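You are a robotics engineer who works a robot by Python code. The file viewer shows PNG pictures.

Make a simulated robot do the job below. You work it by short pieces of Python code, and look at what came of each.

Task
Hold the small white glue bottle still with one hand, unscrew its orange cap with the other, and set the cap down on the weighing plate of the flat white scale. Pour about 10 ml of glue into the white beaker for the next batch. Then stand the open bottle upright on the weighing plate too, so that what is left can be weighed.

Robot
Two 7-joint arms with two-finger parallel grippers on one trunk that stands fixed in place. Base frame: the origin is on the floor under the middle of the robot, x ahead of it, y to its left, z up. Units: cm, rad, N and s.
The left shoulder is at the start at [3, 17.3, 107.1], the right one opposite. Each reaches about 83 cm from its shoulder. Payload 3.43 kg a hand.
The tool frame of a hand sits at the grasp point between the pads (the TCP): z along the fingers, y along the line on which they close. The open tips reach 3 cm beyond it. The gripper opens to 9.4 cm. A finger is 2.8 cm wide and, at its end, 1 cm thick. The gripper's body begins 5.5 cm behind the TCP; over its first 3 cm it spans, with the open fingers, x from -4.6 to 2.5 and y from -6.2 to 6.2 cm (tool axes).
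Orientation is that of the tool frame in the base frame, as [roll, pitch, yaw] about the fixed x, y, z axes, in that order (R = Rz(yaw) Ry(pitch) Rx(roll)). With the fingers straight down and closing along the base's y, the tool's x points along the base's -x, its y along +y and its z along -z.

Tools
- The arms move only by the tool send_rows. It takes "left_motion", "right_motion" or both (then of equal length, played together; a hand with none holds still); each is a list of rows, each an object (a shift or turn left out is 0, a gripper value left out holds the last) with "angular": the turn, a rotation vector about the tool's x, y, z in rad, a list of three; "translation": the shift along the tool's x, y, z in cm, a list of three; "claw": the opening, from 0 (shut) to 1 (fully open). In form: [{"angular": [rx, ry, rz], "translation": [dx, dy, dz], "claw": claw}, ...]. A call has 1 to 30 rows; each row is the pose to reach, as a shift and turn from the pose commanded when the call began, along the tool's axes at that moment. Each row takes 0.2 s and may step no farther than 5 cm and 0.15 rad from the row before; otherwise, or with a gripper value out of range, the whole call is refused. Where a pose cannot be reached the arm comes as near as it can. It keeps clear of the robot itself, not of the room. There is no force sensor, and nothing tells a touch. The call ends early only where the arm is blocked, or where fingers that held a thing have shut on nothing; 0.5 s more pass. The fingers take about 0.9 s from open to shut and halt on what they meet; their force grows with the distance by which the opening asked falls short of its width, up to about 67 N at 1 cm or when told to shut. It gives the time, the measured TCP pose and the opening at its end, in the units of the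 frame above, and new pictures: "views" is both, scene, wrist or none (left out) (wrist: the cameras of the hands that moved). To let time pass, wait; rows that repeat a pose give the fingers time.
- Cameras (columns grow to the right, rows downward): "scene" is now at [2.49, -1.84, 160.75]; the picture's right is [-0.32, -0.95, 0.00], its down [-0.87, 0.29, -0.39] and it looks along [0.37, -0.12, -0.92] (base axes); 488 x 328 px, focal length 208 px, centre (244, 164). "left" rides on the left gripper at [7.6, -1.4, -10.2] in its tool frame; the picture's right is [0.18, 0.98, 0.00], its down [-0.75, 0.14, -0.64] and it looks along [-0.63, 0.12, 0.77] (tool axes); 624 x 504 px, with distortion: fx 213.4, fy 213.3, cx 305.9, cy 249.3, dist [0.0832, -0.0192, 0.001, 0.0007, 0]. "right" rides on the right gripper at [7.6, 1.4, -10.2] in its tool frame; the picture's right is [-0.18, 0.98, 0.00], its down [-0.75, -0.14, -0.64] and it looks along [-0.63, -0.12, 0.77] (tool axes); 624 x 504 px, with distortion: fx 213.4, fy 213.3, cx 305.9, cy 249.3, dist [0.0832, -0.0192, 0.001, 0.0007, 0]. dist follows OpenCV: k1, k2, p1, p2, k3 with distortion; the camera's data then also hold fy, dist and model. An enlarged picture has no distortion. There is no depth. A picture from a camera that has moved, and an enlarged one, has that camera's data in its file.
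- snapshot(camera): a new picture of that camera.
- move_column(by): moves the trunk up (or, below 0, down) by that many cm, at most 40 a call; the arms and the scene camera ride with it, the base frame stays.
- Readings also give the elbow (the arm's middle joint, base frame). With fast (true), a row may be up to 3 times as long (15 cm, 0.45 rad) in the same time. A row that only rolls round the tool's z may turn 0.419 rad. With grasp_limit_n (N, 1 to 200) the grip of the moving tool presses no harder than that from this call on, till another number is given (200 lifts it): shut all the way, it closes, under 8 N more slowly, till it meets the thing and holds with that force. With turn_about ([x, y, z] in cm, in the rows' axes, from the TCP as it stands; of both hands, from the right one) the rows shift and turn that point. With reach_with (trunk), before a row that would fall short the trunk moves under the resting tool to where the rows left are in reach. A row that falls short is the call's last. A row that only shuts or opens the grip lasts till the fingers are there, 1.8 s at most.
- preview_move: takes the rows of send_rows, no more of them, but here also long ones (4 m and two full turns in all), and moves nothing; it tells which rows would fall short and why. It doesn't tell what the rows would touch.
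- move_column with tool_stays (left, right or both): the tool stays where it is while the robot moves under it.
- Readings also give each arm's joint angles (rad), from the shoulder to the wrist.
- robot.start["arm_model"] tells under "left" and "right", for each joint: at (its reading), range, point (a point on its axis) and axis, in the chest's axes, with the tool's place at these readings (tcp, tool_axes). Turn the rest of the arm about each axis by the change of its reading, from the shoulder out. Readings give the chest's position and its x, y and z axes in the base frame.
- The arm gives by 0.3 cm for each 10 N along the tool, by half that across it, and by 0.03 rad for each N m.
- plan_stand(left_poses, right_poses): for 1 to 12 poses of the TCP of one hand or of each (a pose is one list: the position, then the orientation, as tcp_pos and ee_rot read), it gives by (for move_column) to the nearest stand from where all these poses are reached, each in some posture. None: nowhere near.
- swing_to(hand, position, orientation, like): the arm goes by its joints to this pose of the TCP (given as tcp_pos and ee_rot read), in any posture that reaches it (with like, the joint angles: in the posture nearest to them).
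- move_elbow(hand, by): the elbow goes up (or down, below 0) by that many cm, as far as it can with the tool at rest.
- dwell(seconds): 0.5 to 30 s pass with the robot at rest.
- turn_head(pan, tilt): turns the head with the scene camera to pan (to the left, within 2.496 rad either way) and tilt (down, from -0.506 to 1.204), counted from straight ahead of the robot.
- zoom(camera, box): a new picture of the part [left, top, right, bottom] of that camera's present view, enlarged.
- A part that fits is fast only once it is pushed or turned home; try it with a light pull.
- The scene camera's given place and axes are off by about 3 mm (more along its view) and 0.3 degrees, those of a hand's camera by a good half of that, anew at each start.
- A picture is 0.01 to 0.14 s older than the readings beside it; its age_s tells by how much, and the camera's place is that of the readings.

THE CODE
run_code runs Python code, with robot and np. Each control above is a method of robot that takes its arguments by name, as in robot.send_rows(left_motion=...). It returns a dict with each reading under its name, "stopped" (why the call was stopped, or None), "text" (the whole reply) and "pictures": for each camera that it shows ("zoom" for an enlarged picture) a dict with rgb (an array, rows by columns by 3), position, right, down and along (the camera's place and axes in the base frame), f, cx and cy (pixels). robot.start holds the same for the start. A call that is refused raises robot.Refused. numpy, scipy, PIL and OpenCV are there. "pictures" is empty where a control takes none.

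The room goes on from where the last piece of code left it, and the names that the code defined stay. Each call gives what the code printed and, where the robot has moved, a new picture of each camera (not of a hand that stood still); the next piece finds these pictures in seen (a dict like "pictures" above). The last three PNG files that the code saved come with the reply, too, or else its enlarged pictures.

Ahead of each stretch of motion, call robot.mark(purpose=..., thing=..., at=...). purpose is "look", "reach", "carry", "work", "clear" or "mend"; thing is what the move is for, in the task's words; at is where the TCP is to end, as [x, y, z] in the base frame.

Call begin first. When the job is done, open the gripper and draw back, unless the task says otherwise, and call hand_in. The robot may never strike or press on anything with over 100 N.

Request:
begin()

```text
The code runs in /workdir/runs/start0.
clock: 0.0
left_tcp_pos: [47.92, 24.51, 113.96]
left_ee_rot: [-3.141, 0.001, -3.141]
left_opening: 9.41
left_joint angles: [-0.063, 0.374, -0.009, 1.337, -0.349, 1.459, 0.098]
left_elbow: [17.92, 26.25, 134.45]
right_tcp_pos: [48.11, -16.92, 113.49]
right_ee_rot: [3.141, -0.001, -3.14]
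right_opening: 9.39
right_joint angles: [-0.204, 0.417, 0.01, 1.372, -0.349, 1.44, 0.276]
right_elbow: [18.85, -23.99, 134.56]
trunk travel left (down, up): [-18.8, 22.2]
chest position: [-0.06, 0.01, 107.05]
chest axes: [[1.0, -0.0002, 0.0], [0.0002, 1.0, 0.0], [0.0, 0.0, 1.0]]
head pan, tilt: [-0.321, 1.173]
at 0 s; pictures: scene, right, left
```

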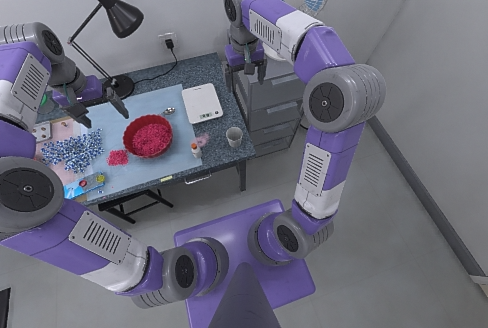

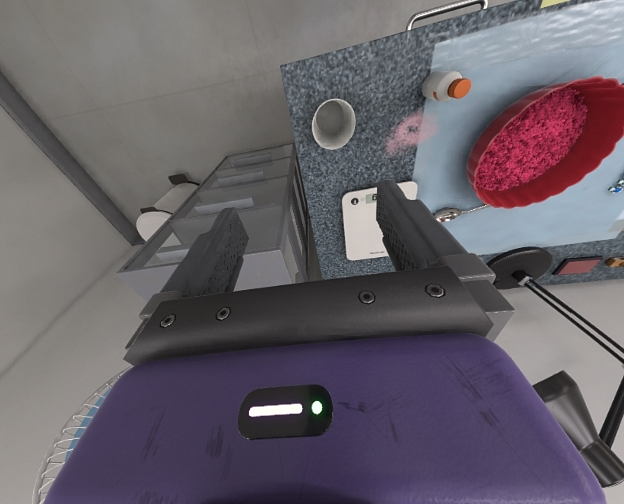

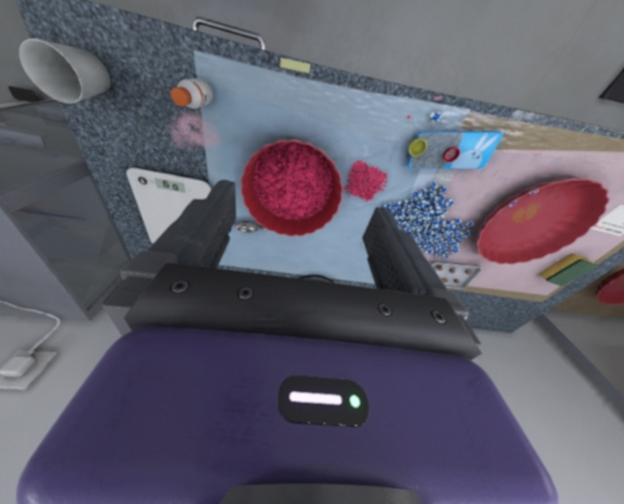

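```python
print(robot.start.keys())
import json
for k,v in robot.start.items():
    if k not in('pictures',): print(k, v)
for k,v in robot.start['pictures'].items():
    print(k,{a:b for a,b in v.items() if a!='rgb'})
z=robot.zoom(camera='scene',box=[165,75,265,175])
print(z['text'])
print({a:b for a,b in z['pictures']['zoom'].items() if a!='rgb'}, z['pictures']['zoom']['rgb'].shape)
Z1=z['pictures']['zoom']
z=robot.zoom(camera='right',box=[400,50,490,130]);Z2=z['pictures']['zoom']
z=robot.zoom(camera='left',box=[150,55,240,135]);Z3=z['pictures']['zoom']
```

```text
dict_keys(['stopped', 'text', 'clock', 'left_tcp_pos', 'left_ee_rot', 'left_opening', 'left_joint angles', 'left_elbow', 'right_tcp_pos', 'right_ee_rot', 'right_opening', 'right_joint angles', 'right_elbow', 'trunk travel left (down, up)', 'chest position', 'chest axes', 'head pan, tilt', 'pictures', 'arm_model'])
stopped None
text clock: 0.0
left_tcp_pos: [47.92, 24.51, 113.96]
left_ee_rot: [-3.141, 0.001, -3.141]
left_opening: 9.41
left_joint angles: [-0.063, 0.374, -0.009, 1.337, -0.349, 1.459, 0.098]
left_elbow: [17.92, 26.25, 134.45]
right_tcp_pos: [48.11, -16.92, 113.49]
right_ee_rot: [3.141, -0.001, -3.14]
right_opening: 9.39
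right_joint angles: [-0.204, 0.417, 0.01, 1.372, -0.349, 1.44, 0.276]
right_elbow: [18.85, -23.99, 134.56]
trunk travel left (down, up): [-18.8, 22.2]
chest position: [-0.06, 0.01, 107.05]
chest axes: [[1.0, -0.0002, 0.0], [0.0002, 1.0, 0.0], [0.0, 0.0, 1.0]]
head pan, tilt: [-0.321, 1.173]
clock 0.0
left_tcp_pos [47.92, 24.51, 113.96]
left_ee_rot [-3.141, 0.001, -3.141]
left_opening 9.41
left_joint angles [-0.063, 0.374, -0.009, 1.337, -0.349, 1.459, 0.098]
left_elbow [17.92, 26.25, 134.45]
right_tcp_pos [48.11, -16.92, 113.49]
right_ee_rot [3.141, -0.001, -3.14]
right_opening 9.39
right_joint angles [-0.204, 0.417, 0.01, 1.372, -0.349, 1.44, 0.276]
right_elbow [18.85, -23.99, 134.56]
trunk travel left (down, up) [-18.8, 22.2]
chest position [-0.06, 0.01, 107.05]
chest axes [[1.0, -0.0002, 0.0], [0.0002, 1.0, 0.0], [0.0, 0.0, 1.0]]
head pan, tilt [-0.321, 1.173]
arm_model {'left': {'at': [-0.06283, 0.37263, -0.00873, 1.33622, -0.34854, 1.45944, 0.09826], 'range': [[-2.25147, 2.25147], [-1.46608, 2.05949], [-2.56563, 2.56563], [0.03491, 2.56563], [-2.86234, 2.86234], [-2.00713, 2.00713], [-3.00197, 3.00197]], 'point': [[3.0, 11.92, -14.85], [3.0, 17.34, 0.0], [6.52, 20.23, 8.54], [18.02, 26.34, 27.31], [27.92, 26.58, 29.56], [47.94, 24.61, 27.32], [47.94, 24.61, 20.32]], 'axis': [[0.0, 0.3429, 0.9394], [0.0627, 0.9375, -0.3422], [-0.3634, -0.2979, -0.8827], [0.0545, 0.9391, -0.3394], [-0.989, 0.0976, 0.111], [0.0982, 0.9952, 0.0001], [-0.0001, 0.0, 1.0]], 'slides': [False, False, False, False, False, False, False], 'tcp': [47.94, 24.61, 6.82], 'tool_axes': [[-1.0, 0.0001, -0.0001], [0.0001, 1.0, 0.0], [0.0001, 0.0, -1.0]]}, 'right': {'at': [-0.20333, 0.41696, 0.011, 1.37113, -0.34924, 1.4392, 0.27489], 'range': [[-2.25147, 2.25147], [-1.46608, 2.05949], [-2.56563, 2.56563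], [0.03491, 2.56563], [-2.86234, 2.86234], [-2.00713, 2.00713], [-3.00197, 3.00197]], 'point': [[3.0, -11.92, -14.85], [3.0, -17.34, 0.0], [6.84, -19.63, 8.58], [18.96, -23.83, 27.48], [28.8, -22.32, 29.54], [48.11, -16.87, 26.88], [48.11, -16.87, 19.88]], 'axis': [[0.0, 0.3429, -0.9394], [-0.202, 0.92, 0.3358], [0.3967, -0.2367, 0.8869], [-0.2118, 0.9165, 0.3393], [0.9542, 0.2691, -0.1312], [-0.2714, 0.9625, 0.0], [0.0, 0.0, -1.0]], 'slides': [False, False, False, False, False, False, False], 'tcp': [48.11, -16.87, 6.38], 'tool_axes': [[-1.0, 0.0001, 0.0], [0.0001, 1.0, 0.0], [0.0, 0.0, -1.0]]}}
scene {'position': array([  2.49,  -1.84, 160.75]), 'right': array([-0.3165, -0.9486,  0.    ]), 'down': array([-0.8744,  0.2918, -0.3877]), 'along': array([ 0.3678, -0.1227, -0.9218]), 'f': 207.7, 'cx': 244.0, 'cy': 164.0, 'age_s': 0.111}
right {'position': array([ 40.49, -15.48, 123.57]), 'right': array([ 0.1846,  0.9828, -0.0011]), 'down': array([ 0.7525, -0.1406,  0.6433]), 'along': array([ 0.6321, -0.1196, -0.7656]), 'f': 213.4, 'cx': 305.9, 'cy': 249.3, 'fy': 213.3, 'dist': array([ 0.0832, -0.0192,  0.001 ,  0.0007,  0.    ]), 'model': 'radial', 'age_s': 0.131}
left {'position': array([ 40.32,  23.09, 124.17]), 'right': array([-1.834e-01,  9.831e-01, -7.000e-04]), 'down': array([0.7537, 0.1411, 0.6419]), 'along': array([ 0.6311,  0.1172, -0.7667]), 'f': 213.4, 'cx': 305.9, 'cy': 249.3, 'fy': 213.3, 'dist': array([ 0.0832, -0.0192,  0.001 ,  0.0007,  0.    ]), 'model': 'radial', 'age_s': 0.115}
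3.28 times; it has an f, cx and cy of its own
{'position': array([  2.49,  -1.84, 160.75]), 'right': array([-0.3165, -0.9486,  0.    ]), 'down': array([-0.8744,  0.2918, -0.3877]), 'along': array([ 0.3678, -0.1227, -0.9218]), 'f': 681.2, 'cx': 339.1, 'cy': 291.9, 'age_s': 0.111} (328, 488, 3)
at 0 s; pictures: 002_zoom.png, 003_zoom.png, 004_zoom.png
```

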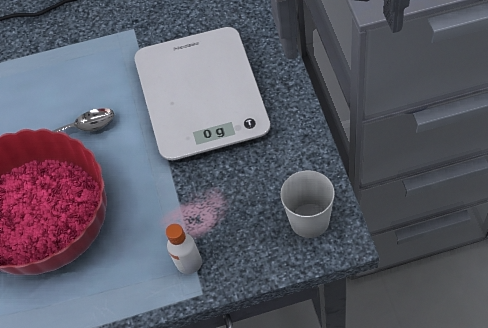

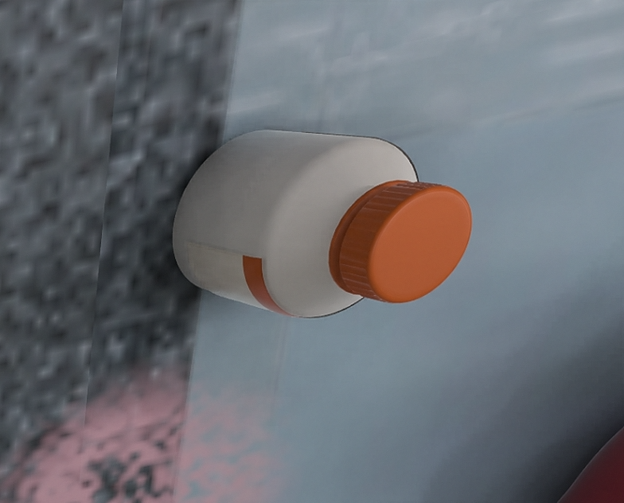

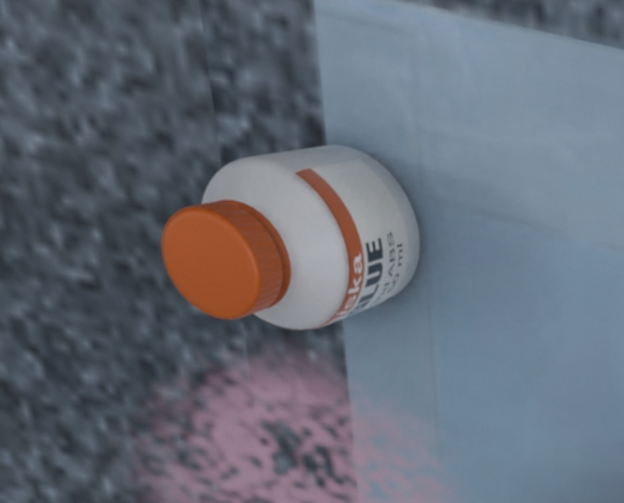

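```python
import cv2
from PIL import Image
from scipy.spatial.transform import Rotation as Rot
def ray(c,u,v):
    if 'dist' in c and c.get('dist') is not None:
        K=np.array([[c['f'],0,c['cx']],[0,c.get('fy',c['f']),c['cy']],[0,0,1]])
        x,y=cv2.undistortPoints(np.array([[[u,v]]],float),K,np.array(c['dist'],float))[0,0]
    else:
        x=(u-c['cx'])/c['f'];y=(v-c['cy'])/c.get('fy',c['f'])
    d=x*np.array(c['right'])+y*np.array(c['down'])+np.array(c['along'])
    return np.array(c['position'],float),d/np.linalg.norm(d)
def proj(c,P):
    P=np.atleast_2d(np.array(P,float))-np.array(c['position'])
    Q=np.stack([P@np.array(c['right']),P@np.array(c['down']),P@np.array(c['along'])],1)
    K=np.array([[c['f'],0,c['cx']],[0,c.get('fy',c['f']),c['cy']],[0,0,1]])
    d=np.array(c['dist'],float) if c.get('dist') is not None else np.zeros(5)
    return cv2.projectPoints(Q,np.zeros(3),np.zeros(3),K,d)[0][:,0]
def tri(obs):
    A=np.zeros((3,3));b=np.zeros(3);rs=[]
    for c,u,v in obs:
        o,d=ray(c,u,v);M=np.eye(3)-np.outer(d,d);A+=M;b+=M@o;rs.append((o,M))
    P=np.linalg.solve(A,b)
    return P,[round(float(np.linalg.norm(M@(P-o))),2) for o,M in rs]
def onz(c,u,v,z):
    o,d=ray(c,u,v);return o+d*(z-o[2])/d[2]
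def info(c): return {a:b for a,b in c.items() if a!='rgb'}
def zoom(cam,box):
    return robot.zoom(camera=cam,box=box)['pictures']['zoom']
print(info(Z2),info(Z3))
print('cap top',tri([(Z1,174.5,231),(Z2,420,244),(Z3,210,262)]))
Z4=zoom('scene',[180,125,250,172])
Z5=zoom('right',[295,85,375,165])
Z6=zoom('left',[10,20,120,120])
```

```text
{'position': array([ 40.49, -15.48, 123.57]), 'right': array([ 0.1846,  0.9828, -0.0011]), 'down': array([ 0.7525, -0.1406,  0.6433]), 'along': array([ 0.6321, -0.1196, -0.7656]), 'f': 1421.4, 'cx': -560.3, 'cy': 1253.4, 'age_s': 0.131} {'position': array([ 40.32,  23.09, 124.17]), 'right': array([-1.834e-01,  9.831e-01, -7.000e-04]), 'down': array([0.7537, 0.1411, 0.6419]), 'along': array([ 0.6311,  0.1172, -0.7667]), 'f': 1422.8, 'cx': 1016.1, 'cy': 1230.4, 'age_s': 0.115}
cap top (array([47.60132869,  5.32901682, 84.44322775]), [0.29, 0.22, 0.08])
at 0 s; pictures: 005_zoom.png, 006_zoom.png, 007_zoom.png
```

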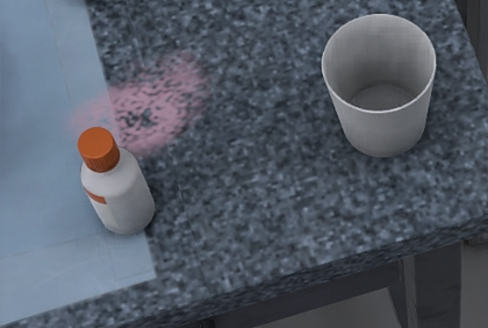

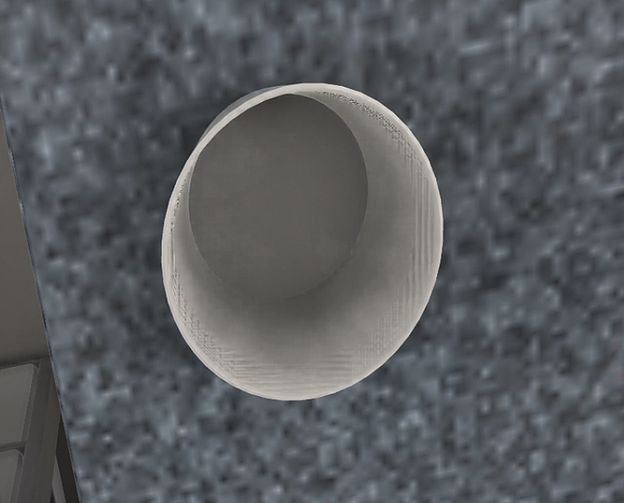

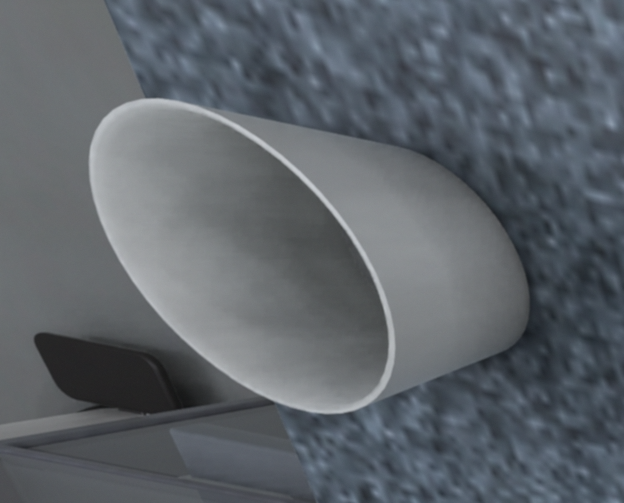

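```python
from scipy.optimize import least_squares
def fitcircle(obs,x0):
    def res(p):
        r=[]
        for c,pts in obs:
            for u,v in pts:
                P=onz(c,u,v,p[2]); r.append(np.hypot(*(P[:2]-p[:2]))-p[3])
        return r
    s=least_squares(res,x0); return s.x.round(2),np.round(np.abs(s.fun).max(),2)
print('beaker rim',fitcircle([(Z4,[(323,60),(378,14),(436,62),(382,112),(340,27),(420,97)]),(Z5,[(162,250),(312,83),(443,228),(290,401),(400,119),(200,358)]),(Z6,[(89,165),(150,98),(395,345),(335,414),(300,170),(170,323)])],[47,-12,83,4]))
print('cap top',fitcircle([(Z4,[(78,141),(96,127),(114,141),(96,158)]),(Z2,[(368,265),(438,185),(472,221),(401,303)]),(Z3,[(162,245),(196,206),(259,280),(226,319)])],[47.6,5.3,84,1.5]))
# mat corner, table corner
print('mat corner', tri([(Z1,203,293),(robot.start['pictures']['right'],434,41),(robot.start['pictures']['left'],194,51)]))
print('table corner', tri([(Z1,379,259),(robot.start['pictures']['right'],281,66)]))
Z7=zoom('scene',[172,75,235,130])
Z8=zoom('right',[330,170,430,270])
Z9=zoom('left',[115,155,225,255])
```

```text
beaker rim (array([ 48.77, -12.64,  82.21,   3.59]), np.float64(0.27))
cap top (array([47.6 ,  5.36, 84.39,  1.08]), np.float64(0.29))
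mat corner (array([42.44419885,  4.62896509, 74.76025208]), [0.22, 0.25, 0.21])
table corner (array([ 40.15313222, -20.08212408,  74.00141841]), [0.24, 0.24])
at 0 s; pictures: 008_zoom.png, 009_zoom.png, 010_zoom.png
```

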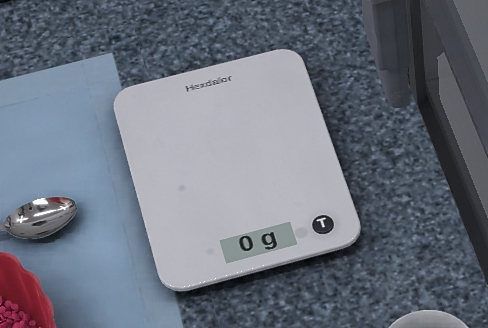

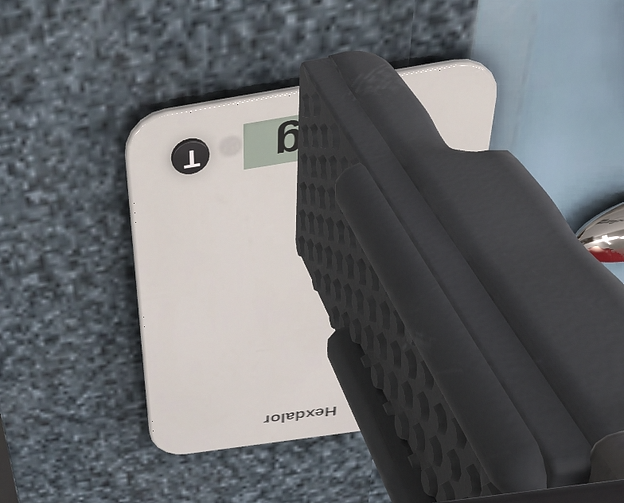

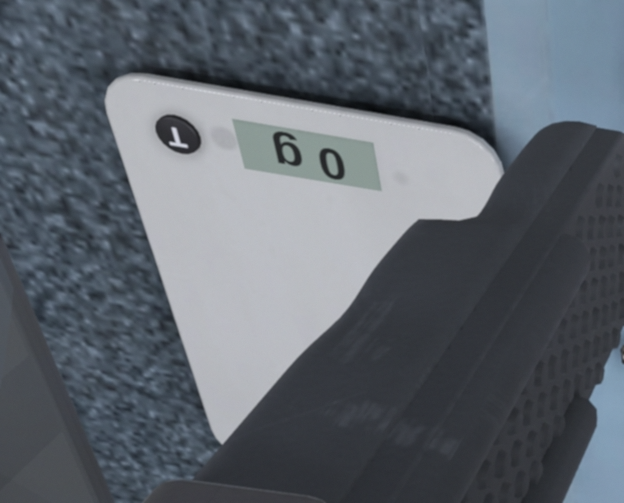

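```python
print('T',tri([(Z7,322.5,223),(Z8,190,158),(Z9,177,135)]))
print('disp near right',tri([(Z7,297,245),(Z8,244,123),(Z9,232,119)]))
print('disp far right',tri([(Z7,290,222),(Z8,244,169),(Z9,245,168)]))
print('disp near left',tri([(Z7,226,263),(Z9,374,143)]))
print('logo',tri([(Z7,209,83),(Z8,300,415)]))
for z in (76.3,):
  for nm,(u,v) in dict(fl=(110,90),fr=(298,45),nr=(366,241),nl=(166,291),dl=(220,239)).items(): print(nm,onz(Z7,u,v,z).round(1))
S=robot.start['pictures']
def overlay(c,curves,name,scale=1):
    im=np.ascontiguousarray(c['rgb'].copy())
    if scale!=1: im=cv2.resize(im,None,fx=scale,fy=scale,interpolation=cv2.INTER_CUBIC)
    for P in curves:
        q=(proj(c,P)+0.5)*scale-0.5
        cv2.polylines(im,[np.round(q*16).astype(np.int32)],False,(0,255,0),1,cv2.LINE_AA,4)
    if name: Image.fromarray(im).save(name)
    return im
def circ(x,y,z,r):
    t=np.linspace(0,2*np.pi,60);return np.stack([x+r*np.cos(t),y+r*np.sin(t),z+0*t],1)
bx,by=47.6,5.35
cv=[circ(bx,by,84.4,1.35),circ(bx,by,82.6,1.35),circ(bx,by,80.6,2.1),circ(bx,by,74.9,2.1)]
a=overlay(Z2,cv,None);b=overlay(Z3,cv,None)
Image.fromarray(np.hstack([a,b])).save('o1.png')
overlay(Z4,cv+[circ(48.77,-12.64,82.2,3.59),circ(48.77,-12.64,74.7,2.8)],'o2.png',2)
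Z10=zoom('scene',[100,90,220,190])
Image.fromarray(cv2.resize(Z10['rgb'],None,fx=2,fy=2)).save('o3.png')
```

```text
T (array([66.4402801 , -8.78256895, 76.80767087]), [0.28, 0.23, 0.06])
disp near right (array([65.18863966, -6.23288167, 76.66818345]), [0.33, 0.24, 0.13])
disp far right (array([67.58112996, -6.26080489, 76.64418667]), [0.34, 0.26, 0.1])
disp near left (array([65.66207106, -0.55108172, 75.91327264]), [0.07, 0.07])
logo (array([82.26261202, -3.55636036, 78.41875318]), [0.21, 0.21])
fl [86.   4.7 76.3]
fr [ 85.7 -12.1  76.3]
nr [ 63.8 -11.9  76.3]
nl [64.2  4.7 76.3]
dl [67.7 -0.6 76.3]
at 0 s; pictures: o1.png, o2.png, o3.png
```

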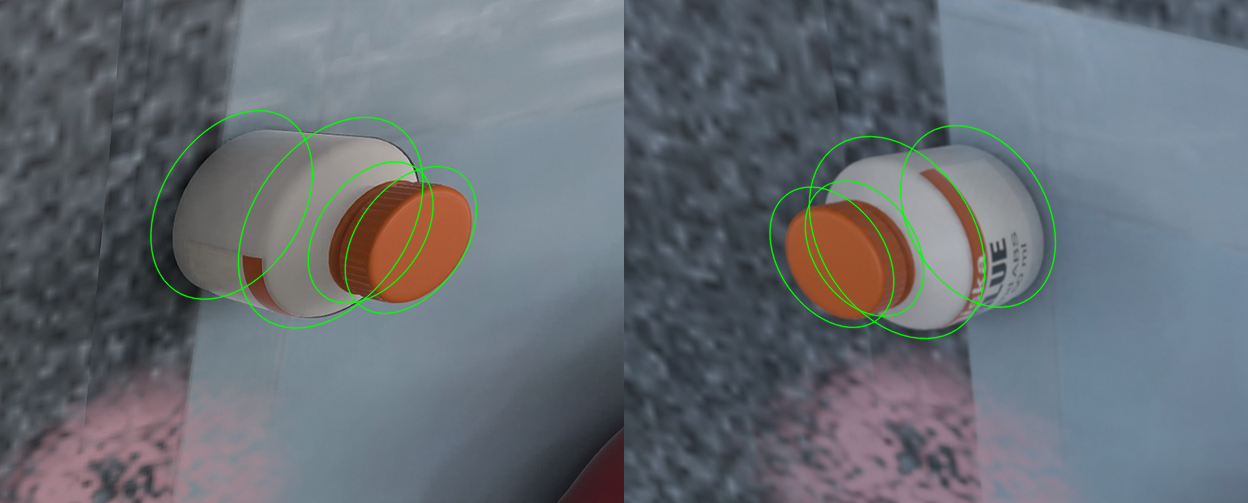

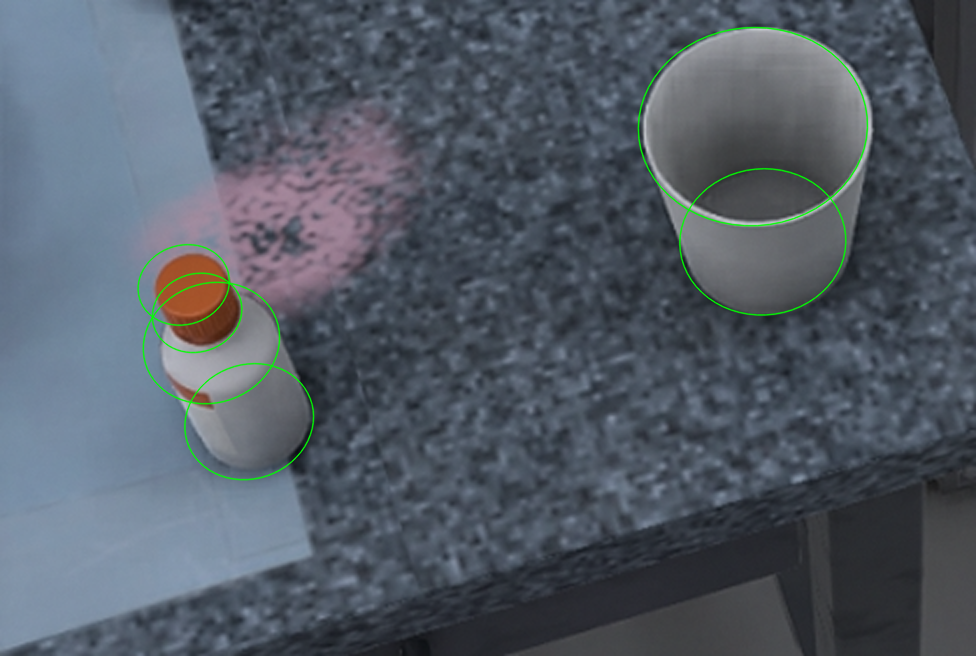

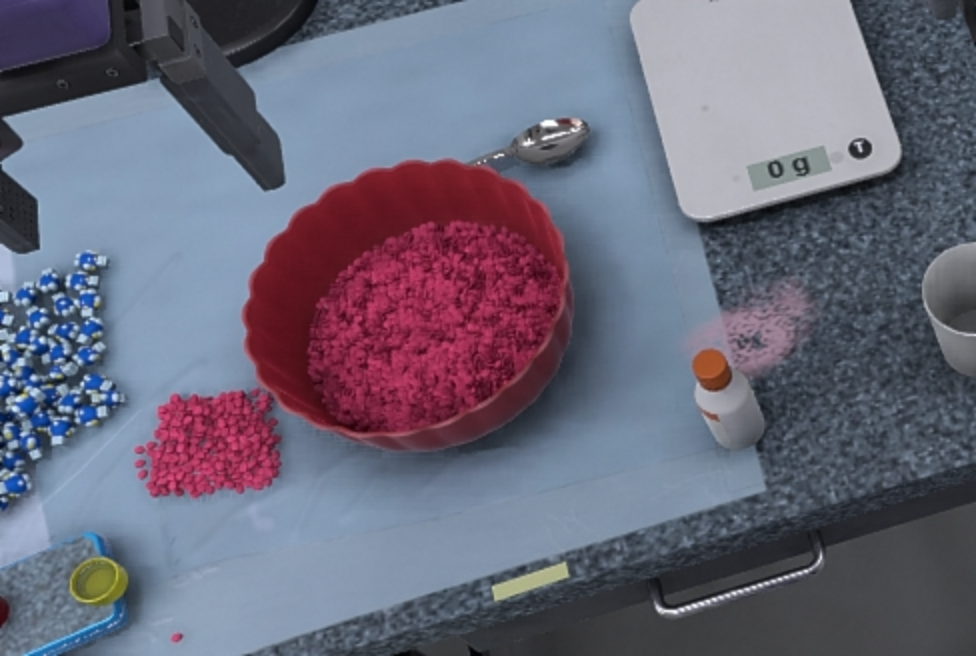

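```python
G1=zoom('scene',[30,40,150,140]);G2=zoom('scene',[200,0,320,100])
Image.fromarray(np.vstack([cv2.resize(G1['rgb'],None,fx=2,fy=2),cv2.resize(G2['rgb'],None,fx=2,fy=2)])).save('o3.png')
print(tri([(Z2,420,244),(Z3,210,262)]))
bx,by=47.62,5.45
cv=[circ(bx,by,84.5,1.1),circ(bx,by,82.6,1.13),circ(bx,by,81.0,1.8),circ(bx,by,75.0,1.8)]
a=overlay(Z2,cv,None);b=overlay(Z3,cv,None)
Image.fromarray(np.hstack([a,b])).save('o1.png')
print('bowl',fitcircle([(Z10,[(122,160),(205,80),(285,140),(200,217),(150,104)]),(S['left'],[(241,187),(291,139),(342,187),(292,236)]),(S['right'],[(467,170),(510,208),(590,78),(520,98)])],[59,21,82,10]))
```

```text
(array([47.63729329,  5.47428283, 84.61679435]), [0.02, 0.02])
bowl (array([62.08, 23.84, 79.61, 11.22]), np.float64(0.95))
at 0 s; pictures: o3.png, o1.png
```

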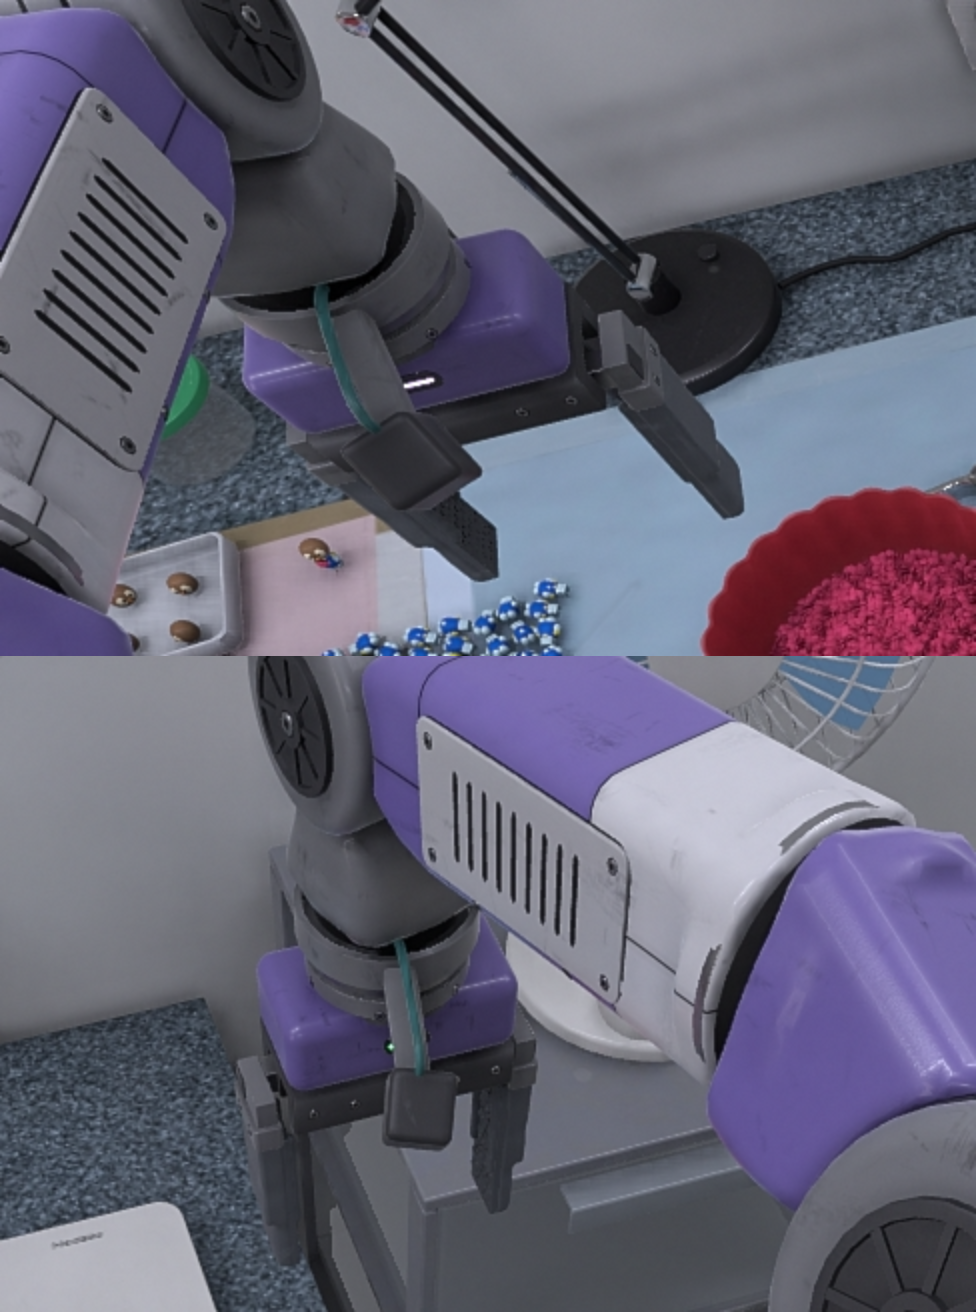

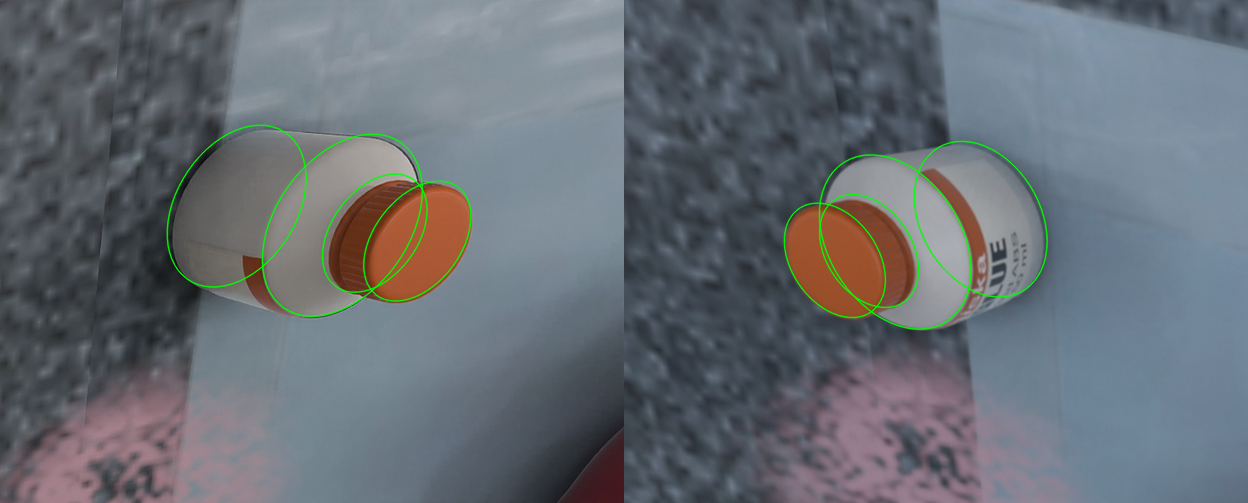

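```python
AM=robot.start['arm_model']
def fk(h,q,chest=np.array([-0.06,0.01,107.05]),full=False):
    m=AM[h];R=np.eye(3);t=np.zeros(3);pts=[]
    for i in range(7):
        p=np.array(m['point'][i]);a=np.array(m['axis'][i]);a=a/np.linalg.norm(a)
        pts.append(R@p+t+chest)
        Ri=cv2.Rodrigues(a*(q[i]-m['at'][i]))[0]
        t=t+R@(p-Ri@p);R=R@Ri
    P=R@np.array(m['tcp'])+t+chest;Rt=R@np.array(m['tool_axes']).T
    return (P,Rt,pts) if full else (P,Rt)
def ik(h,P,R,q0,chest=np.array([-0.06,0.01,107.05]),w=0.05):
    rg=np.array(AM[h]['range']);q0=np.clip(q0,rg[:,0]+.02,rg[:,1]-.02)
    def res(q):
        p,r=fk(h,q,chest)
        return np.r_[p-P,20*Rot.from_matrix(r@R.T).as_rotvec(),w*(q-q0)]
    s=least_squares(res,q0,bounds=(rg[:,0]+.01,rg[:,1]-.01),max_nfev=60)
    return s.x,np.linalg.norm(s.fun[:6])
def Rz(a): return Rot.from_euler('z',a,degrees=True).as_matrix()
def Rside(yaw,pit):
    t=np.radians(pit);z=np.array([np.cos(t),0,-np.sin(t)]);x=np.array([np.sin(t),0,np.cos(t)])
    return Rz(yaw)@np.stack([x,np.cross(z,x),z],1)
def eul(R): return Rot.from_matrix(R).as_euler('xyz')
def mat(e): return Rot.from_euler('xyz',e).as_matrix()
np.set_printoptions(precision=2,suppress=True,linewidth=160)
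rng=np.random.default_rng(0)
import time;t0=time.time()
for yaw in (0,25,50):
    R=Rside(yaw,15);P=np.array([bx,by,78.7])-1.2*R[:,2]
    print('yaw',yaw);out=[]
    for k in range(25):
        rg=np.array(AM['right']['range']);q,e=ik('right',P,R,rng.uniform(rg[:,0],rg[:,1])*0.8)
        if e<0.1: out.append((q,fk('right',q,full=True)[2][3]))
    for q,el in sorted(out,key=lambda a:a[1][2]): print(q,el)
print(time.time()-t0)
```

```text
yaw 0
[ 0.62  2.05  0.88  1.98  2.68  1.67 -1.55] [ 27.   -24.45  86.5 ]
[ 0.57  2.    0.85  1.98 -0.41 -1.7   1.66] [ 28.25 -24.26  87.98]
[ 0.57  2.    0.85  1.98  2.73  1.7  -1.48] [ 28.33 -24.24  88.09]
[ 0.45  1.89  0.78  1.98  2.85  1.76 -1.33] [ 30.87 -23.3   91.67]
[ 0.28  1.74  0.66  1.98 -0.1  -1.8   2.05] [ 33.61 -20.77  97.08]
[ 0.19  1.67  0.58  1.98  0.   -1.81  2.18] [ 34.53 -18.94  99.87]
[ 0.1   1.62  0.51  1.98  0.09 -1.8   2.29] [ 35.01 -17.08 102.24]
[ 0.08  1.61  0.5   1.98  0.11 -1.8   2.32] [ 35.07 -16.72 102.66]
[-0.15  1.51  0.32  1.98 -2.82  1.74 -0.56] [ 34.82 -11.38 107.75]
[-0.16  1.5   0.3   1.98 -2.81  1.74 -0.54] [ 34.72 -10.95 108.08]
[-1.31  1.73 -0.65  1.98  0.92 -0.92 -2.65] [ 12.96  13.4  109.77]
[-0.41  1.46  0.1   1.98 -2.62  1.63 -0.3 ] [ 32.6   -5.08 111.74]
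[-0.56  1.45 -0.04  1.98 -2.52  1.54 -0.16] [ 30.42  -1.28 113.29]
[-0.57  1.45 -0.05  1.98  0.62 -1.53  2.99] [ 30.26  -1.02 113.36]
[-0.57  1.45 -0.05  1.98  0.62 -1.53  2.99] [ 30.26  -1.02 113.36]
[-1.03  1.56 -0.42  1.98  0.84 -1.19 -2.91] [ 20.87   8.91 113.52]
[-0.93  1.52 -0.35  1.98  0.8  -1.27 -2.99] [ 23.16   7.05 114.04]
[-0.93  1.52 -0.35  1.98  0.8  -1.27 -2.99] [ 23.16   7.05 114.04]
[-0.87  1.5  -0.29  1.98 -2.36  1.32  0.1 ] [ 24.62   5.7  114.22]
yaw 25
[ 0.91  1.94  0.86  2.1  -0.45 -1.05  1.42] [ 23.09 -32.76  86.85]
[ 0.9   1.93  0.86  2.1  -0.45 -1.06  1.43] [ 23.23 -32.77  87.  ]
[ 0.75  1.77  0.76  2.1   2.7   1.16 -1.48] [ 27.37 -32.38  91.92]
[ 0.67  1.7   0.7   2.1  -0.43 -1.21  1.77] [ 29.2  -31.61  94.45]
[ 0.58  1.63  0.64  2.1  -0.41 -1.25  1.89] [ 30.85 -30.46  97.03]
[ 0.58  1.63  0.64  2.1   2.74  1.26 -1.25] [ 30.93 -30.4   97.15]
[ 0.53  1.6   0.6   2.1  -0.39 -1.28  1.96] [ 31.73 -29.61  98.55]
[-1.41  2.05 -0.91  2.1  -2.71  1.21  1.11] [ 10.01  13.64 100.5 ]
[ 0.22  1.44  0.36  2.1   2.85  1.41 -0.83] [ 34.81 -23.24 105.93]
[-1.05  1.68 -0.68  2.1  -2.85  1.41  0.59] [ 20.75   9.6  110.15]
[-1.05  1.68 -0.68  2.1  -2.85  1.41  0.59] [ 20.77   9.58 110.17]
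[-1.05  1.68 -0.68  2.1  -2.85  1.41  0.59] [ 20.77   9.58 110.17]
[-0.92  1.59 -0.59  2.1   0.23 -1.45 -2.72] [ 23.95   6.86 112.09]
[-0.89  1.57 -0.56  2.1   0.21 -1.46 -2.76] [ 24.8    6.   112.52]
[-0.26  1.36 -0.05  2.1  -0.09 -1.5   2.82] [ 34.15 -10.7  112.86]
[-0.33  1.37 -0.11  2.1  -0.06 -1.51  2.89] [ 33.62  -8.89 113.36]
yaw 50
[ 1.18  2.05  1.09  2.01  0.38 -0.41  0.37] [ 16.47 -34.79  83.3 ]
[ 1.18  2.05  1.09  2.01 -2.76  0.41 -2.77] [ 16.47 -34.79  83.3 ]
[ 1.15  2.01  1.06  2.01 -2.85  0.39 -2.64] [ 17.35 -35.43  84.32]
[ 0.99  1.77  0.91  2.01 -0.3  -0.39  1.32] [ 22.48 -37.46  90.77]
[ 0.66  1.45  0.59  2.01  2.37  0.67 -0.97] [ 29.81 -34.68 101.65]
[ 0.53  1.38  0.47  2.01 -0.81 -0.78  2.33] [ 31.59 -32.36 104.78]
[ 0.52  1.38  0.46  2.01  2.33  0.78 -0.8 ] [ 31.69 -32.2  104.97]
[ 0.36  1.31  0.31  2.01  2.33  0.91 -0.64] [ 33.26 -28.81 108.12]
[-0.81  1.67 -0.83  2.01  2.85  1.69  0.5 ] [ 26.85   4.48 109.17]
[-0.76  1.61 -0.78  2.01 -0.34 -1.67 -2.72] [ 28.     3.01 110.3 ]
[ 0.19  1.27  0.14  2.01  2.34  1.04 -0.48] [ 34.32 -24.62 110.82]
[ 0.18  1.27  0.13  2.01  2.34  1.05 -0.47] [ 34.37 -24.33 110.97]
[ 0.18  1.27  0.13  2.01  2.34  1.05 -0.47] [ 34.37 -24.32 110.97]
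[ 0.17  1.27  0.12  2.01  2.35  1.06 -0.47] [ 34.41 -24.03 111.12]
[ 0.15  1.27  0.1   2.01  2.35  1.08 -0.45] [ 34.49 -23.48 111.39]
[ 0.14  1.27  0.09  2.01  2.35  1.08 -0.44] [ 34.52 -23.26 111.49]
[-0.64  1.51 -0.66  2.01 -0.45 -1.6  -2.88] [ 30.28  -0.7  112.34]
[-0.41  1.37 -0.45  2.01  2.54  1.46  0.02] [ 33.11  -7.78 114.14]
3.147596597671509
at 0 s; pictures: none, as the robot has not moved
```

```python
PIT=10;YAW=25;OFF=1.5;GZ=79.3
Rg=Rside(YAW,PIT);Pg=np.array([bx,by,GZ])-OFF*Rg[:,2]
Ppre=Pg-7.5*Rg[:,2]+np.array([0,0,2.5])
qg,e=ik('right',Pg,Rg,np.array([0.67,1.7,0.7,2.1,-0.43,-1.21,1.77]));print(qg,e,fk('right',qg,full=True)[2][3])
qp,e=ik('right',Ppre,Rg,qg);print(Ppre,qp,e,fk('right',qp,full=True)[2][3])
q0=np.array(robot.start['right_joint angles'])
for s in np.linspace(0,1,11):
    P,R,pts=fk('right',q0+(qp-q0)*s,full=True);print(round(s,1),P,R[:,2],R[:,0],pts[3])
# pour
q=qg
for yaw in (0,15):
  for tilt in (0,50,100):
    Rb=Rz(yaw)@Rot.from_euler('x',-tilt,degrees=True).as_matrix()
    R=Rb@Rside(0,PIT);G=np.array([48.8,-13.2,85.5])-Rb@np.array([0,0.8,5.0])+(np.array([0,-5,3]) if tilt==0 else 0)
    q,e=ik('right',G-OFF*R[:,2],R,q);print('pour',yaw,tilt,q,round(e,2),fk('right',q,full=True)[2][3])
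R=Rside(-15,PIT);q,e=ik('right',np.array([75,-5.5,81])-OFF*R[:,2],R,qg);print('scale',q,e,fk('right',q,full=True)[2][3:6])
RD=np.diag([-1.,1,-1])
ql=np.array(robot.start['left_joint angles'])
q,e=ik('left',np.array([bx,by,86.2]),RD,ql);print('left',q,e,fk('left',q,full=True)[2][3])
for t in (30,35,40,45):
    R=Rz(-13)@Rot.from_euler('y',-t,degrees=True).as_matrix()@RD
    P=np.array([74,0.5,77.8])-2.0*R[:,2]
    q2,e=ik('left',P,R,q);print('left scale',t,q2,round(e,2), robot.plan_stand(left_poses=[list(P)+list(eul(R))])['text'])
print('cabinet top corner',tri([(G2,210.5,269),(S['right'],118,271)]))
```

```text
[ 0.69  1.73  0.68  2.09 -0.56 -1.22  1.81] 3.547290888980686e-05 [ 28.59 -31.82  93.49]
[39.59  1.7  83.36] [ 0.79  1.66  0.61  2.4  -0.6  -1.39  1.72] 5.1954786838345094e-05 [ 26.86 -35.29  94.51]
0.0 [ 48.01 -16.86 113.4 ] [-0. -0. -1.] [-1.  0.  0.] [ 18.9  -23.81 134.53]
0.1 [ 51.36 -15.04 104.37] [ 0.05  0.05 -1.  ] [-0.99  0.11 -0.04] [ 22.44 -24.02 132.09]
0.2 [ 52.74 -12.86  95.56] [ 0.09  0.13 -0.99] [-0.97  0.22 -0.06] [ 25.59 -24.74 129.05]
0.3 [ 52.34 -10.13  87.68] [ 0.13  0.25 -0.96] [-0.93  0.35 -0.04] [ 28.22 -25.87 125.49]
0.4 [50.56 -6.87 81.38] [ 0.18  0.39 -0.9 ] [-0.87  0.49  0.04] [ 30.2  -27.32 121.5 ]
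0.5 [47.99 -3.28 77.15] [ 0.25  0.53 -0.81] [-0.77  0.62  0.17] [ 31.47 -28.96 117.19]
0.6 [45.26  0.2  75.2 ] [ 0.34  0.64 -0.69] [-0.62  0.7   0.35] [ 31.98 -30.65 112.66]
0.7 [42.93  2.97 75.43] [ 0.46  0.7  -0.54] [-0.43  0.71  0.56] [ 31.72 -32.26 108.01]
0.8 [41.29  4.43 77.36] [ 0.61  0.7  -0.39] [-0.21  0.61  0.77] [ 30.73 -33.65 103.37]
0.9 [40.3   4.07 80.28] [ 0.76  0.6  -0.25] [0.   0.39 0.92] [ 29.08 -34.69  98.84]
1.0 [39.59  1.7  83.36] [ 0.89  0.42 -0.17] [0.16 0.07 0.98] [ 26.86 -35.29  94.51]
pour 0 0 [ 1.12  1.39  0.72  2.32 -0.53 -1.32  1.92] 0.0 [ 18.94 -44.73 100.33]
pour 0 50 [ 0.8   1.37  0.51  2.27 -0.43 -1.7   1.26] 0.0 [ 26.54 -39.13 102.59]
pour 0 100 [ 0.53  1.24  0.31  2.3  -0.31 -1.94  0.65] 0.0 [ 30.73 -33.97 108.76]
pour 15 0 [ 1.29  1.34  0.79  2.27 -0.7  -0.87  1.98] 0.0 [ 14.25 -47.19 101.33]
pour 15 50 [ 1.02  1.33  0.59  2.24 -0.67 -1.26  1.23] 0.0 [ 21.37 -43.66 102.67]
pour 15 100 [ 0.82  1.2   0.44  2.27 -0.68 -1.53  0.56] 0.0 [ 25.33 -40.79 107.71]
scale [ 0.22  1.78  0.87  0.95 -0.05 -1.1   1.97] 0.0006068768777924249 [array([ 33.88, -18.16,  97.35]), array([ 42.16, -13.9 ,  93.28]), array([54.07,  0.11, 84.82])]
left [-0.31  0.86 -0.1   1.7  -0.41  0.71  0.58] 0.0002578730454850078 [ 28.46  16.27 127.05]
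left scale 30 [-0.17  1.69 -0.01  0.23 -0.38  0.77  0.07] 0.11 by: None
left scale 35 [-0.17  1.51 -0.03  0.64 -0.51  0.48  0.24] 0.0 by: None
left scale 40 [-0.2   1.45 -0.11  0.81 -0.58  0.28  0.38] 0.0 by: -10.0
left scale 45 [-0.26  1.44 -0.27  0.93 -0.55  0.09  0.49] 0.0 by: -10.0
cabinet top corner (array([ 39.53, -15.49, 122.46]), [1.46, 1.46])
at 0 s; pictures: scene
```

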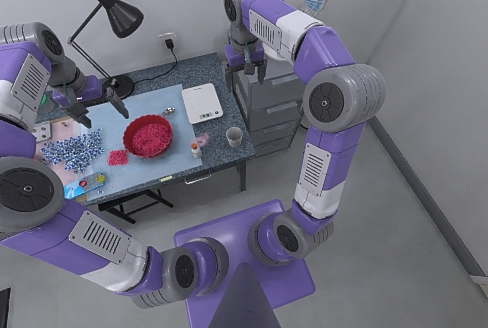

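```python
for Pm in ([38,-1,96],[37,-2,99],[36,-3,94]):
    qm,e=ik('right',np.array(Pm,float),Rg,qp-np.array([0,.45,0.1,0,0,0,0]));print(Pm,qm,e,fk('right',qm,full=True)[2][3])
    print(np.array([fk('right',q0+(qm-q0)*s)[0] for s in np.linspace(0,1,11)]).T)
def row(P0,R0,P,R,claw=None):
    r={'translation':[float(v) for v in R0.T@(P-P0)],'angular':[float(v) for v in Rot.from_matrix(R0.T@R).as_rotvec()]}
    if claw is not None:r['claw']=float(claw)
    return r
PL=np.array(robot.start['left_tcp_pos']);RL=mat(robot.start['left_ee_rot'])
for t in (35,40,45,50,55):
    R=Rz(-13)@Rot.from_euler('y',-t,degrees=True).as_matrix()@RD
    P=np.array([74,0.5,77.8])-2.0*R[:,2]
    print(t,robot.preview_move(left_motion=[row(PL,RL,P,R)])['text'],robot.plan_stand(left_poses=[list(P)+list(eul(R))])['text'])
print(onz(S['scene'],258,157,0),onz(S['scene'],290,147,0),onz(S['right'],226,155,0),onz(S['right'],292,144,0))
print('lamp head',tri([(S['scene'],125,15),(S['right'],545,385)]))
```

```text
[38, -1, 96] [ 0.91  1.64  0.97  2.56 -0.38 -1.31  1.45] 4.683227840723501 [ 24.93 -37.88  94.95]
[[ 48.01  50.59  51.07  49.84  47.57  45.03  42.9   41.62  41.26  41.45  41.56]
 [-16.86 -13.71 -10.16  -6.17  -1.92   2.21   5.61   7.6    7.59   5.25   0.65]
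 [113.4  104.28  95.76  88.69  83.77  81.35  81.41  83.51  86.91  90.71  94.03]]
[37, -2, 99] [ 0.91  1.56  1.06  2.56 -0.28 -1.24  1.48] 6.974289915034804 [ 25.16 -38.98  97.57]
[[ 48.01  50.39  50.83  49.73  47.74  45.55  43.78  42.77  42.54  42.75  42.82]
 [-16.86 -13.35  -9.49  -5.31  -1.02   2.96   6.08   7.73   7.43   4.9    0.24]
 [113.4  104.77  96.82  90.36  85.99  83.98  84.27  86.4   89.71  93.38  96.63]]
[36, -3, 94] [ 1.07  1.65  0.79  2.56 -0.66 -1.18  1.54] 5.6778531158737815 [ 20.54 -40.73  93.11]
[[ 48.01  50.55  50.9   49.39  46.65  43.5   40.78  39.08  38.59  39.    39.53]
 [-16.86 -15.72 -14.11 -11.69  -8.4   -4.5   -0.61   2.4    3.6    2.29  -1.74]
 [113.4  103.71  94.37  86.25  80.15  76.64  75.94  77.81  81.61  86.36  90.99]]
35 every row is in reach by: None
40 every row is in reach by: -10.0
45 every row is in reach by: -10.0
50 every row is in reach by: -10.0
55 every row is in reach by: -10.0
[ 68.99 -36.6    0.  ] [ 69.18 -66.26  -0.  ] [ 68.82 -65.06   0.  ] [ 69.74 -28.6    0.  ]
lamp head (array([ 90.4 ,  15.06, 110.29]), [2.26, 2.26])
at 0 s; pictures: scene
```

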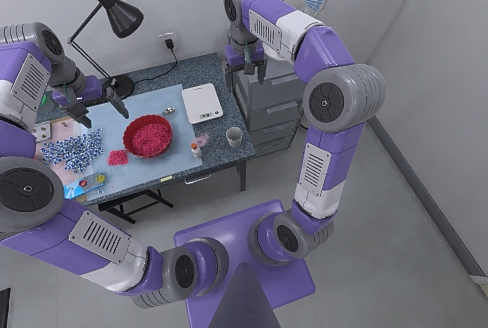

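```python
PR=np.array(robot.start['right_tcp_pos']);RR=mat(robot.start['right_ee_rot'])
def slerp(R0,R1,s): return R0@Rot.from_rotvec(s*Rot.from_matrix(R0.T@R1).as_rotvec()).as_matrix()
def bez(pts,s):
    pts=[np.array(p,float) for p in pts]
    while len(pts)>1: pts=[a+(b-a)*s for a,b in zip(pts[:-1],pts[1:])]
    return pts[0]
print(np.linalg.norm(Rot.from_matrix(RR.T@Rg).as_rotvec()))
N=24;pathR=[]
q=q0.copy()
for i in range(1,N+1):
    s=i/N
    P=bez([PR,[47,-8,106],[42,0,98],Ppre],s);R=slerp(RR,Rg,min(1,i/21))
    pathR.append((P,R));q,e=ik('right',P,R,q);print(i,P,q,round(e,2),fk('right',q,full=True)[2][3])
r=robot.preview_move(right_motion=[row(PR,RR,P,R) for P,R in pathR]);print(r)
for a in (-2.6,-2.9,-3.1,-3.3,-3.5,-3.7,2.2,2.4,2.6,2.8,3.0):
    rows=[{'translation':list(map(float,RL.T@(np.array([bx,by,86.2])-PL)*k/4)),'angular':[0,0,-a*k/4]} for k in (1,2,3,4)]
    print(a,robot.preview_move(left_motion=rows)['text'])
```

```text
2.8091394745388363
1 [ 47.95 -15.81 112.55] [-0.18  0.42  0.01  1.39 -0.26  1.41  0.35] 0.0 [ 19.05 -24.12 134.37]
2 [ 47.76 -14.71 111.6 ] [-0.16  0.42  0.01  1.43 -0.18  1.36  0.42] 0.0 [ 18.98 -24.49 134.32]
3 [ 47.52 -13.63 110.65] [-0.14  0.41  0.01  1.47 -0.09  1.29  0.48] 0.0 [ 18.78 -24.92 134.32]
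4 [ 47.26 -12.56 109.67] [-0.11  0.39  0.01  1.53 -0.01  1.22  0.54] 0.0 [ 18.47 -25.37 134.37]
5 [ 46.97 -11.51 108.69] [-0.09  0.38  0.01  1.6   0.08  1.14  0.58] 0.0 [ 18.11 -25.82 134.43]
6 [ 46.65 -10.49 107.68] [-0.06  0.36  0.02  1.68  0.18  1.05  0.61] 0.0 [ 17.71 -26.28 134.5 ]
7 [ 46.31  -9.48 106.65] [-0.04  0.35  0.03  1.76  0.28  0.95  0.62] 0.0 [ 17.34 -26.74 134.55]
8 [ 45.94  -8.51 105.6 ] [-0.    0.34  0.04  1.85  0.4   0.85  0.61] 0.0 [ 17.03 -27.19 134.55]
9 [ 45.56  -7.56 104.53] [0.04 0.33 0.07 1.93 0.54 0.75 0.57] 0.0 [ 16.84 -27.68 134.47]
10 [ 45.17  -6.64 103.42] [0.09 0.33 0.11 2.02 0.71 0.65 0.5 ] 0.0 [ 16.81 -28.24 134.26]
11 [ 44.76  -5.75 102.28] [0.16 0.34 0.17 2.11 0.93 0.56 0.36] 0.0 [ 17.01 -28.94 133.87]
12 [ 44.34  -4.9  101.11] [0.24 0.37 0.25 2.2  1.21 0.49 0.15] 0.0 [ 17.49 -29.72 133.26]
13 [43.91 -4.09 99.9 ] [ 0.26  0.4   0.26  2.28  1.59  0.48 -0.14] 0.0 [ 18.31 -30.05 132.62]
14 [43.48 -3.32 98.65] [ 0.22  0.44  0.22  2.35  1.94  0.56 -0.4 ] 0.0 [ 19.56 -29.66 132.03]
15 [43.05 -2.59 97.35] [ 0.18  0.5   0.17  2.42  2.2   0.69 -0.57] 0.0 [ 21.24 -29.04 131.13]
16 [42.62 -1.9  96.01] [ 0.15  0.58  0.15  2.47  2.39  0.84 -0.68] 0.0 [ 23.31 -28.38 129.74]
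17 [42.2  -1.26 94.63] [ 0.14  0.67  0.15  2.51  2.54  1.01 -0.74] 0.0 [ 25.66 -27.67 127.76]
18 [41.78 -0.67 93.19] [ 0.13  0.79  0.17  2.54  2.65  1.19 -0.77] 0.0 [ 28.1  -26.88 125.16]
19 [41.37 -0.13 91.7 ] [ 0.14  0.91  0.21  2.54  2.74  1.36 -0.77] 0.0 [ 30.4  -25.99 121.98]
20 [40.98  0.35 90.16] [ 0.14  1.04  0.24  2.53  2.81  1.52 -0.77] 0.0 [ 32.35 -25.03 118.37]
21 [40.6   0.78 88.55] [ 0.18  1.18  0.31  2.5   2.85  1.66 -0.77] 0.0 [ 33.74 -24.72 114.02]
22 [40.24  1.15 86.89] [ 0.18  1.25  0.28  2.47  2.82  1.69 -0.78] 0.0 [ 34.27 -24.06 112.1 ]
23 [39.9   1.46 85.16] [ 0.17  1.31  0.26  2.44  2.8   1.72 -0.79] 0.0 [ 34.64 -23.41 110.21]
24 [39.59  1.7  83.36] [ 0.17  1.37  0.23  2.4   2.77  1.74 -0.79] 0.0 [ 34.88 -22.8  108.34]
{'stopped': None, 'text': 'every row is in reach', 'every row is in reach': '', 'pictures': {}}
-2.6 every row is in reach
-2.9 every row is in reach
-3.1 every row is in reach
-3.3 every row is in reach
-3.5 every row is in reach
-3.7 every row is in reach
2.2 every row is in reach
2.4 every row is in reach
2.6 every row is in reach
2.8 every row is in reach
3.0 every row is in reach
at 0 s; pictures: scene
```

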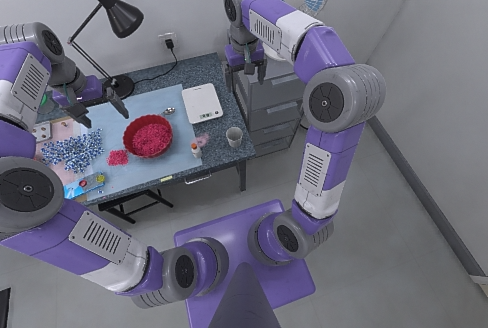

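```python
for Pm,yaw,pit,qq in (([43,-3,98],45,32,[0.3,0.7,0.25,2.4,-0.8,-0.8,2.2]),([44,-4,100],40,35,[0.4,0.8,0.3,2.4,-0.8,-0.8,2.0]),([43,-2,96],30,20,[0.3,0.9,0.3,2.4,-0.5,-1.2,2.2]),([44,-2,97],25,15,[0.4,1.0,0.4,2.4,-0.5,-1.2,2.1]),([42,0,93],25,15,[0.3,1.0,0.3,2.4,-0.5,-1.2,2.2])):
    qm,e=ik('right',np.array(Pm,float),Rside(yaw,pit),np.array(qq));print(Pm,qm,round(e,2),fk('right',qm,full=True)[2][3])
    print(np.array([fk('right',q0+(qm-q0)*s)[0] for s in np.linspace(0,1,11)]).T)
```

```text
[43, -3, 98] [ 0.32  0.43  0.46  2.45 -0.45 -0.44  2.74] 0.0 [ 19.05 -30.4  131.98]
[[ 48.01  49.29  50.14  50.56  50.55  50.14  49.35  48.2   46.73  44.98  43.  ]
 [-16.86 -15.86 -14.66 -13.29 -11.79 -10.18  -8.55  -6.94  -5.42  -4.09  -3.  ]
 [113.4  110.09 107.05 104.34 102.01 100.12  98.69  97.76  97.34  97.42  98.  ]]
[44, -4, 100] [ 0.33  0.36  0.52  2.42 -0.19 -0.33  2.61] 0.0 [ 17.02 -30.07 133.35]
[[ 48.01  48.97  49.57  49.82  49.74  49.37  48.74  47.86  46.77  45.47  44.  ]
 [-16.86 -15.37 -13.75 -12.07 -10.41  -8.83  -7.39  -6.14  -5.14  -4.41  -4.  ]
 [113.4  110.55 108.01 105.79 103.94 102.44 101.3  100.51 100.05  99.89 100.  ]]
[43, -2, 96] [ 0.29  0.69  0.48  2.56 -0.11 -1.05  2.45] 0.4 [ 25.42 -29.77 126.84]
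[[ 48.01  50.02  51.26  51.8   51.73  51.15  50.16  48.83  47.23  45.4   43.36]
 [-16.86 -14.16 -11.35  -8.59  -6.05  -3.87  -2.18  -1.08  -0.65  -0.93  -1.91]
 [113.4  108.87 104.83 101.39  98.63  96.58  95.24  94.57  94.51  94.99  95.94]]
[44, -2, 97] [ 0.42  0.82  0.65  2.56 -0.05 -1.22  2.29] 0.21 [ 27.09 -32.03 122.95]
[[ 48.01  50.31  51.69  52.26  52.19  51.6   50.64  49.39  47.9   46.17  44.2 ]
 [-16.86 -13.59 -10.21  -6.94  -4.01  -1.61   0.07   0.93   0.88  -0.08  -1.94]
 [113.4  108.37 103.97 100.34  97.59  95.73  94.71  94.45  94.82  95.69  96.96]]
[42, 0, 93] [ 0.32  1.    0.54  2.56 -0.1  -1.42  2.28] 0.27 [ 30.81 -29.24 118.59]
[[ 48.01  50.71  52.27  52.81  52.51  51.57  50.17  48.46  46.54  44.46  42.23]
 [-16.86 -13.29  -9.58  -5.98  -2.73  -0.03   1.91   2.96   3.02   2.06   0.1 ]
 [113.4  107.63 102.43  98.05  94.63  92.23  90.82  90.33  90.61  91.52  92.9 ]]
at 0 s; pictures: none, as the robot has not moved
```

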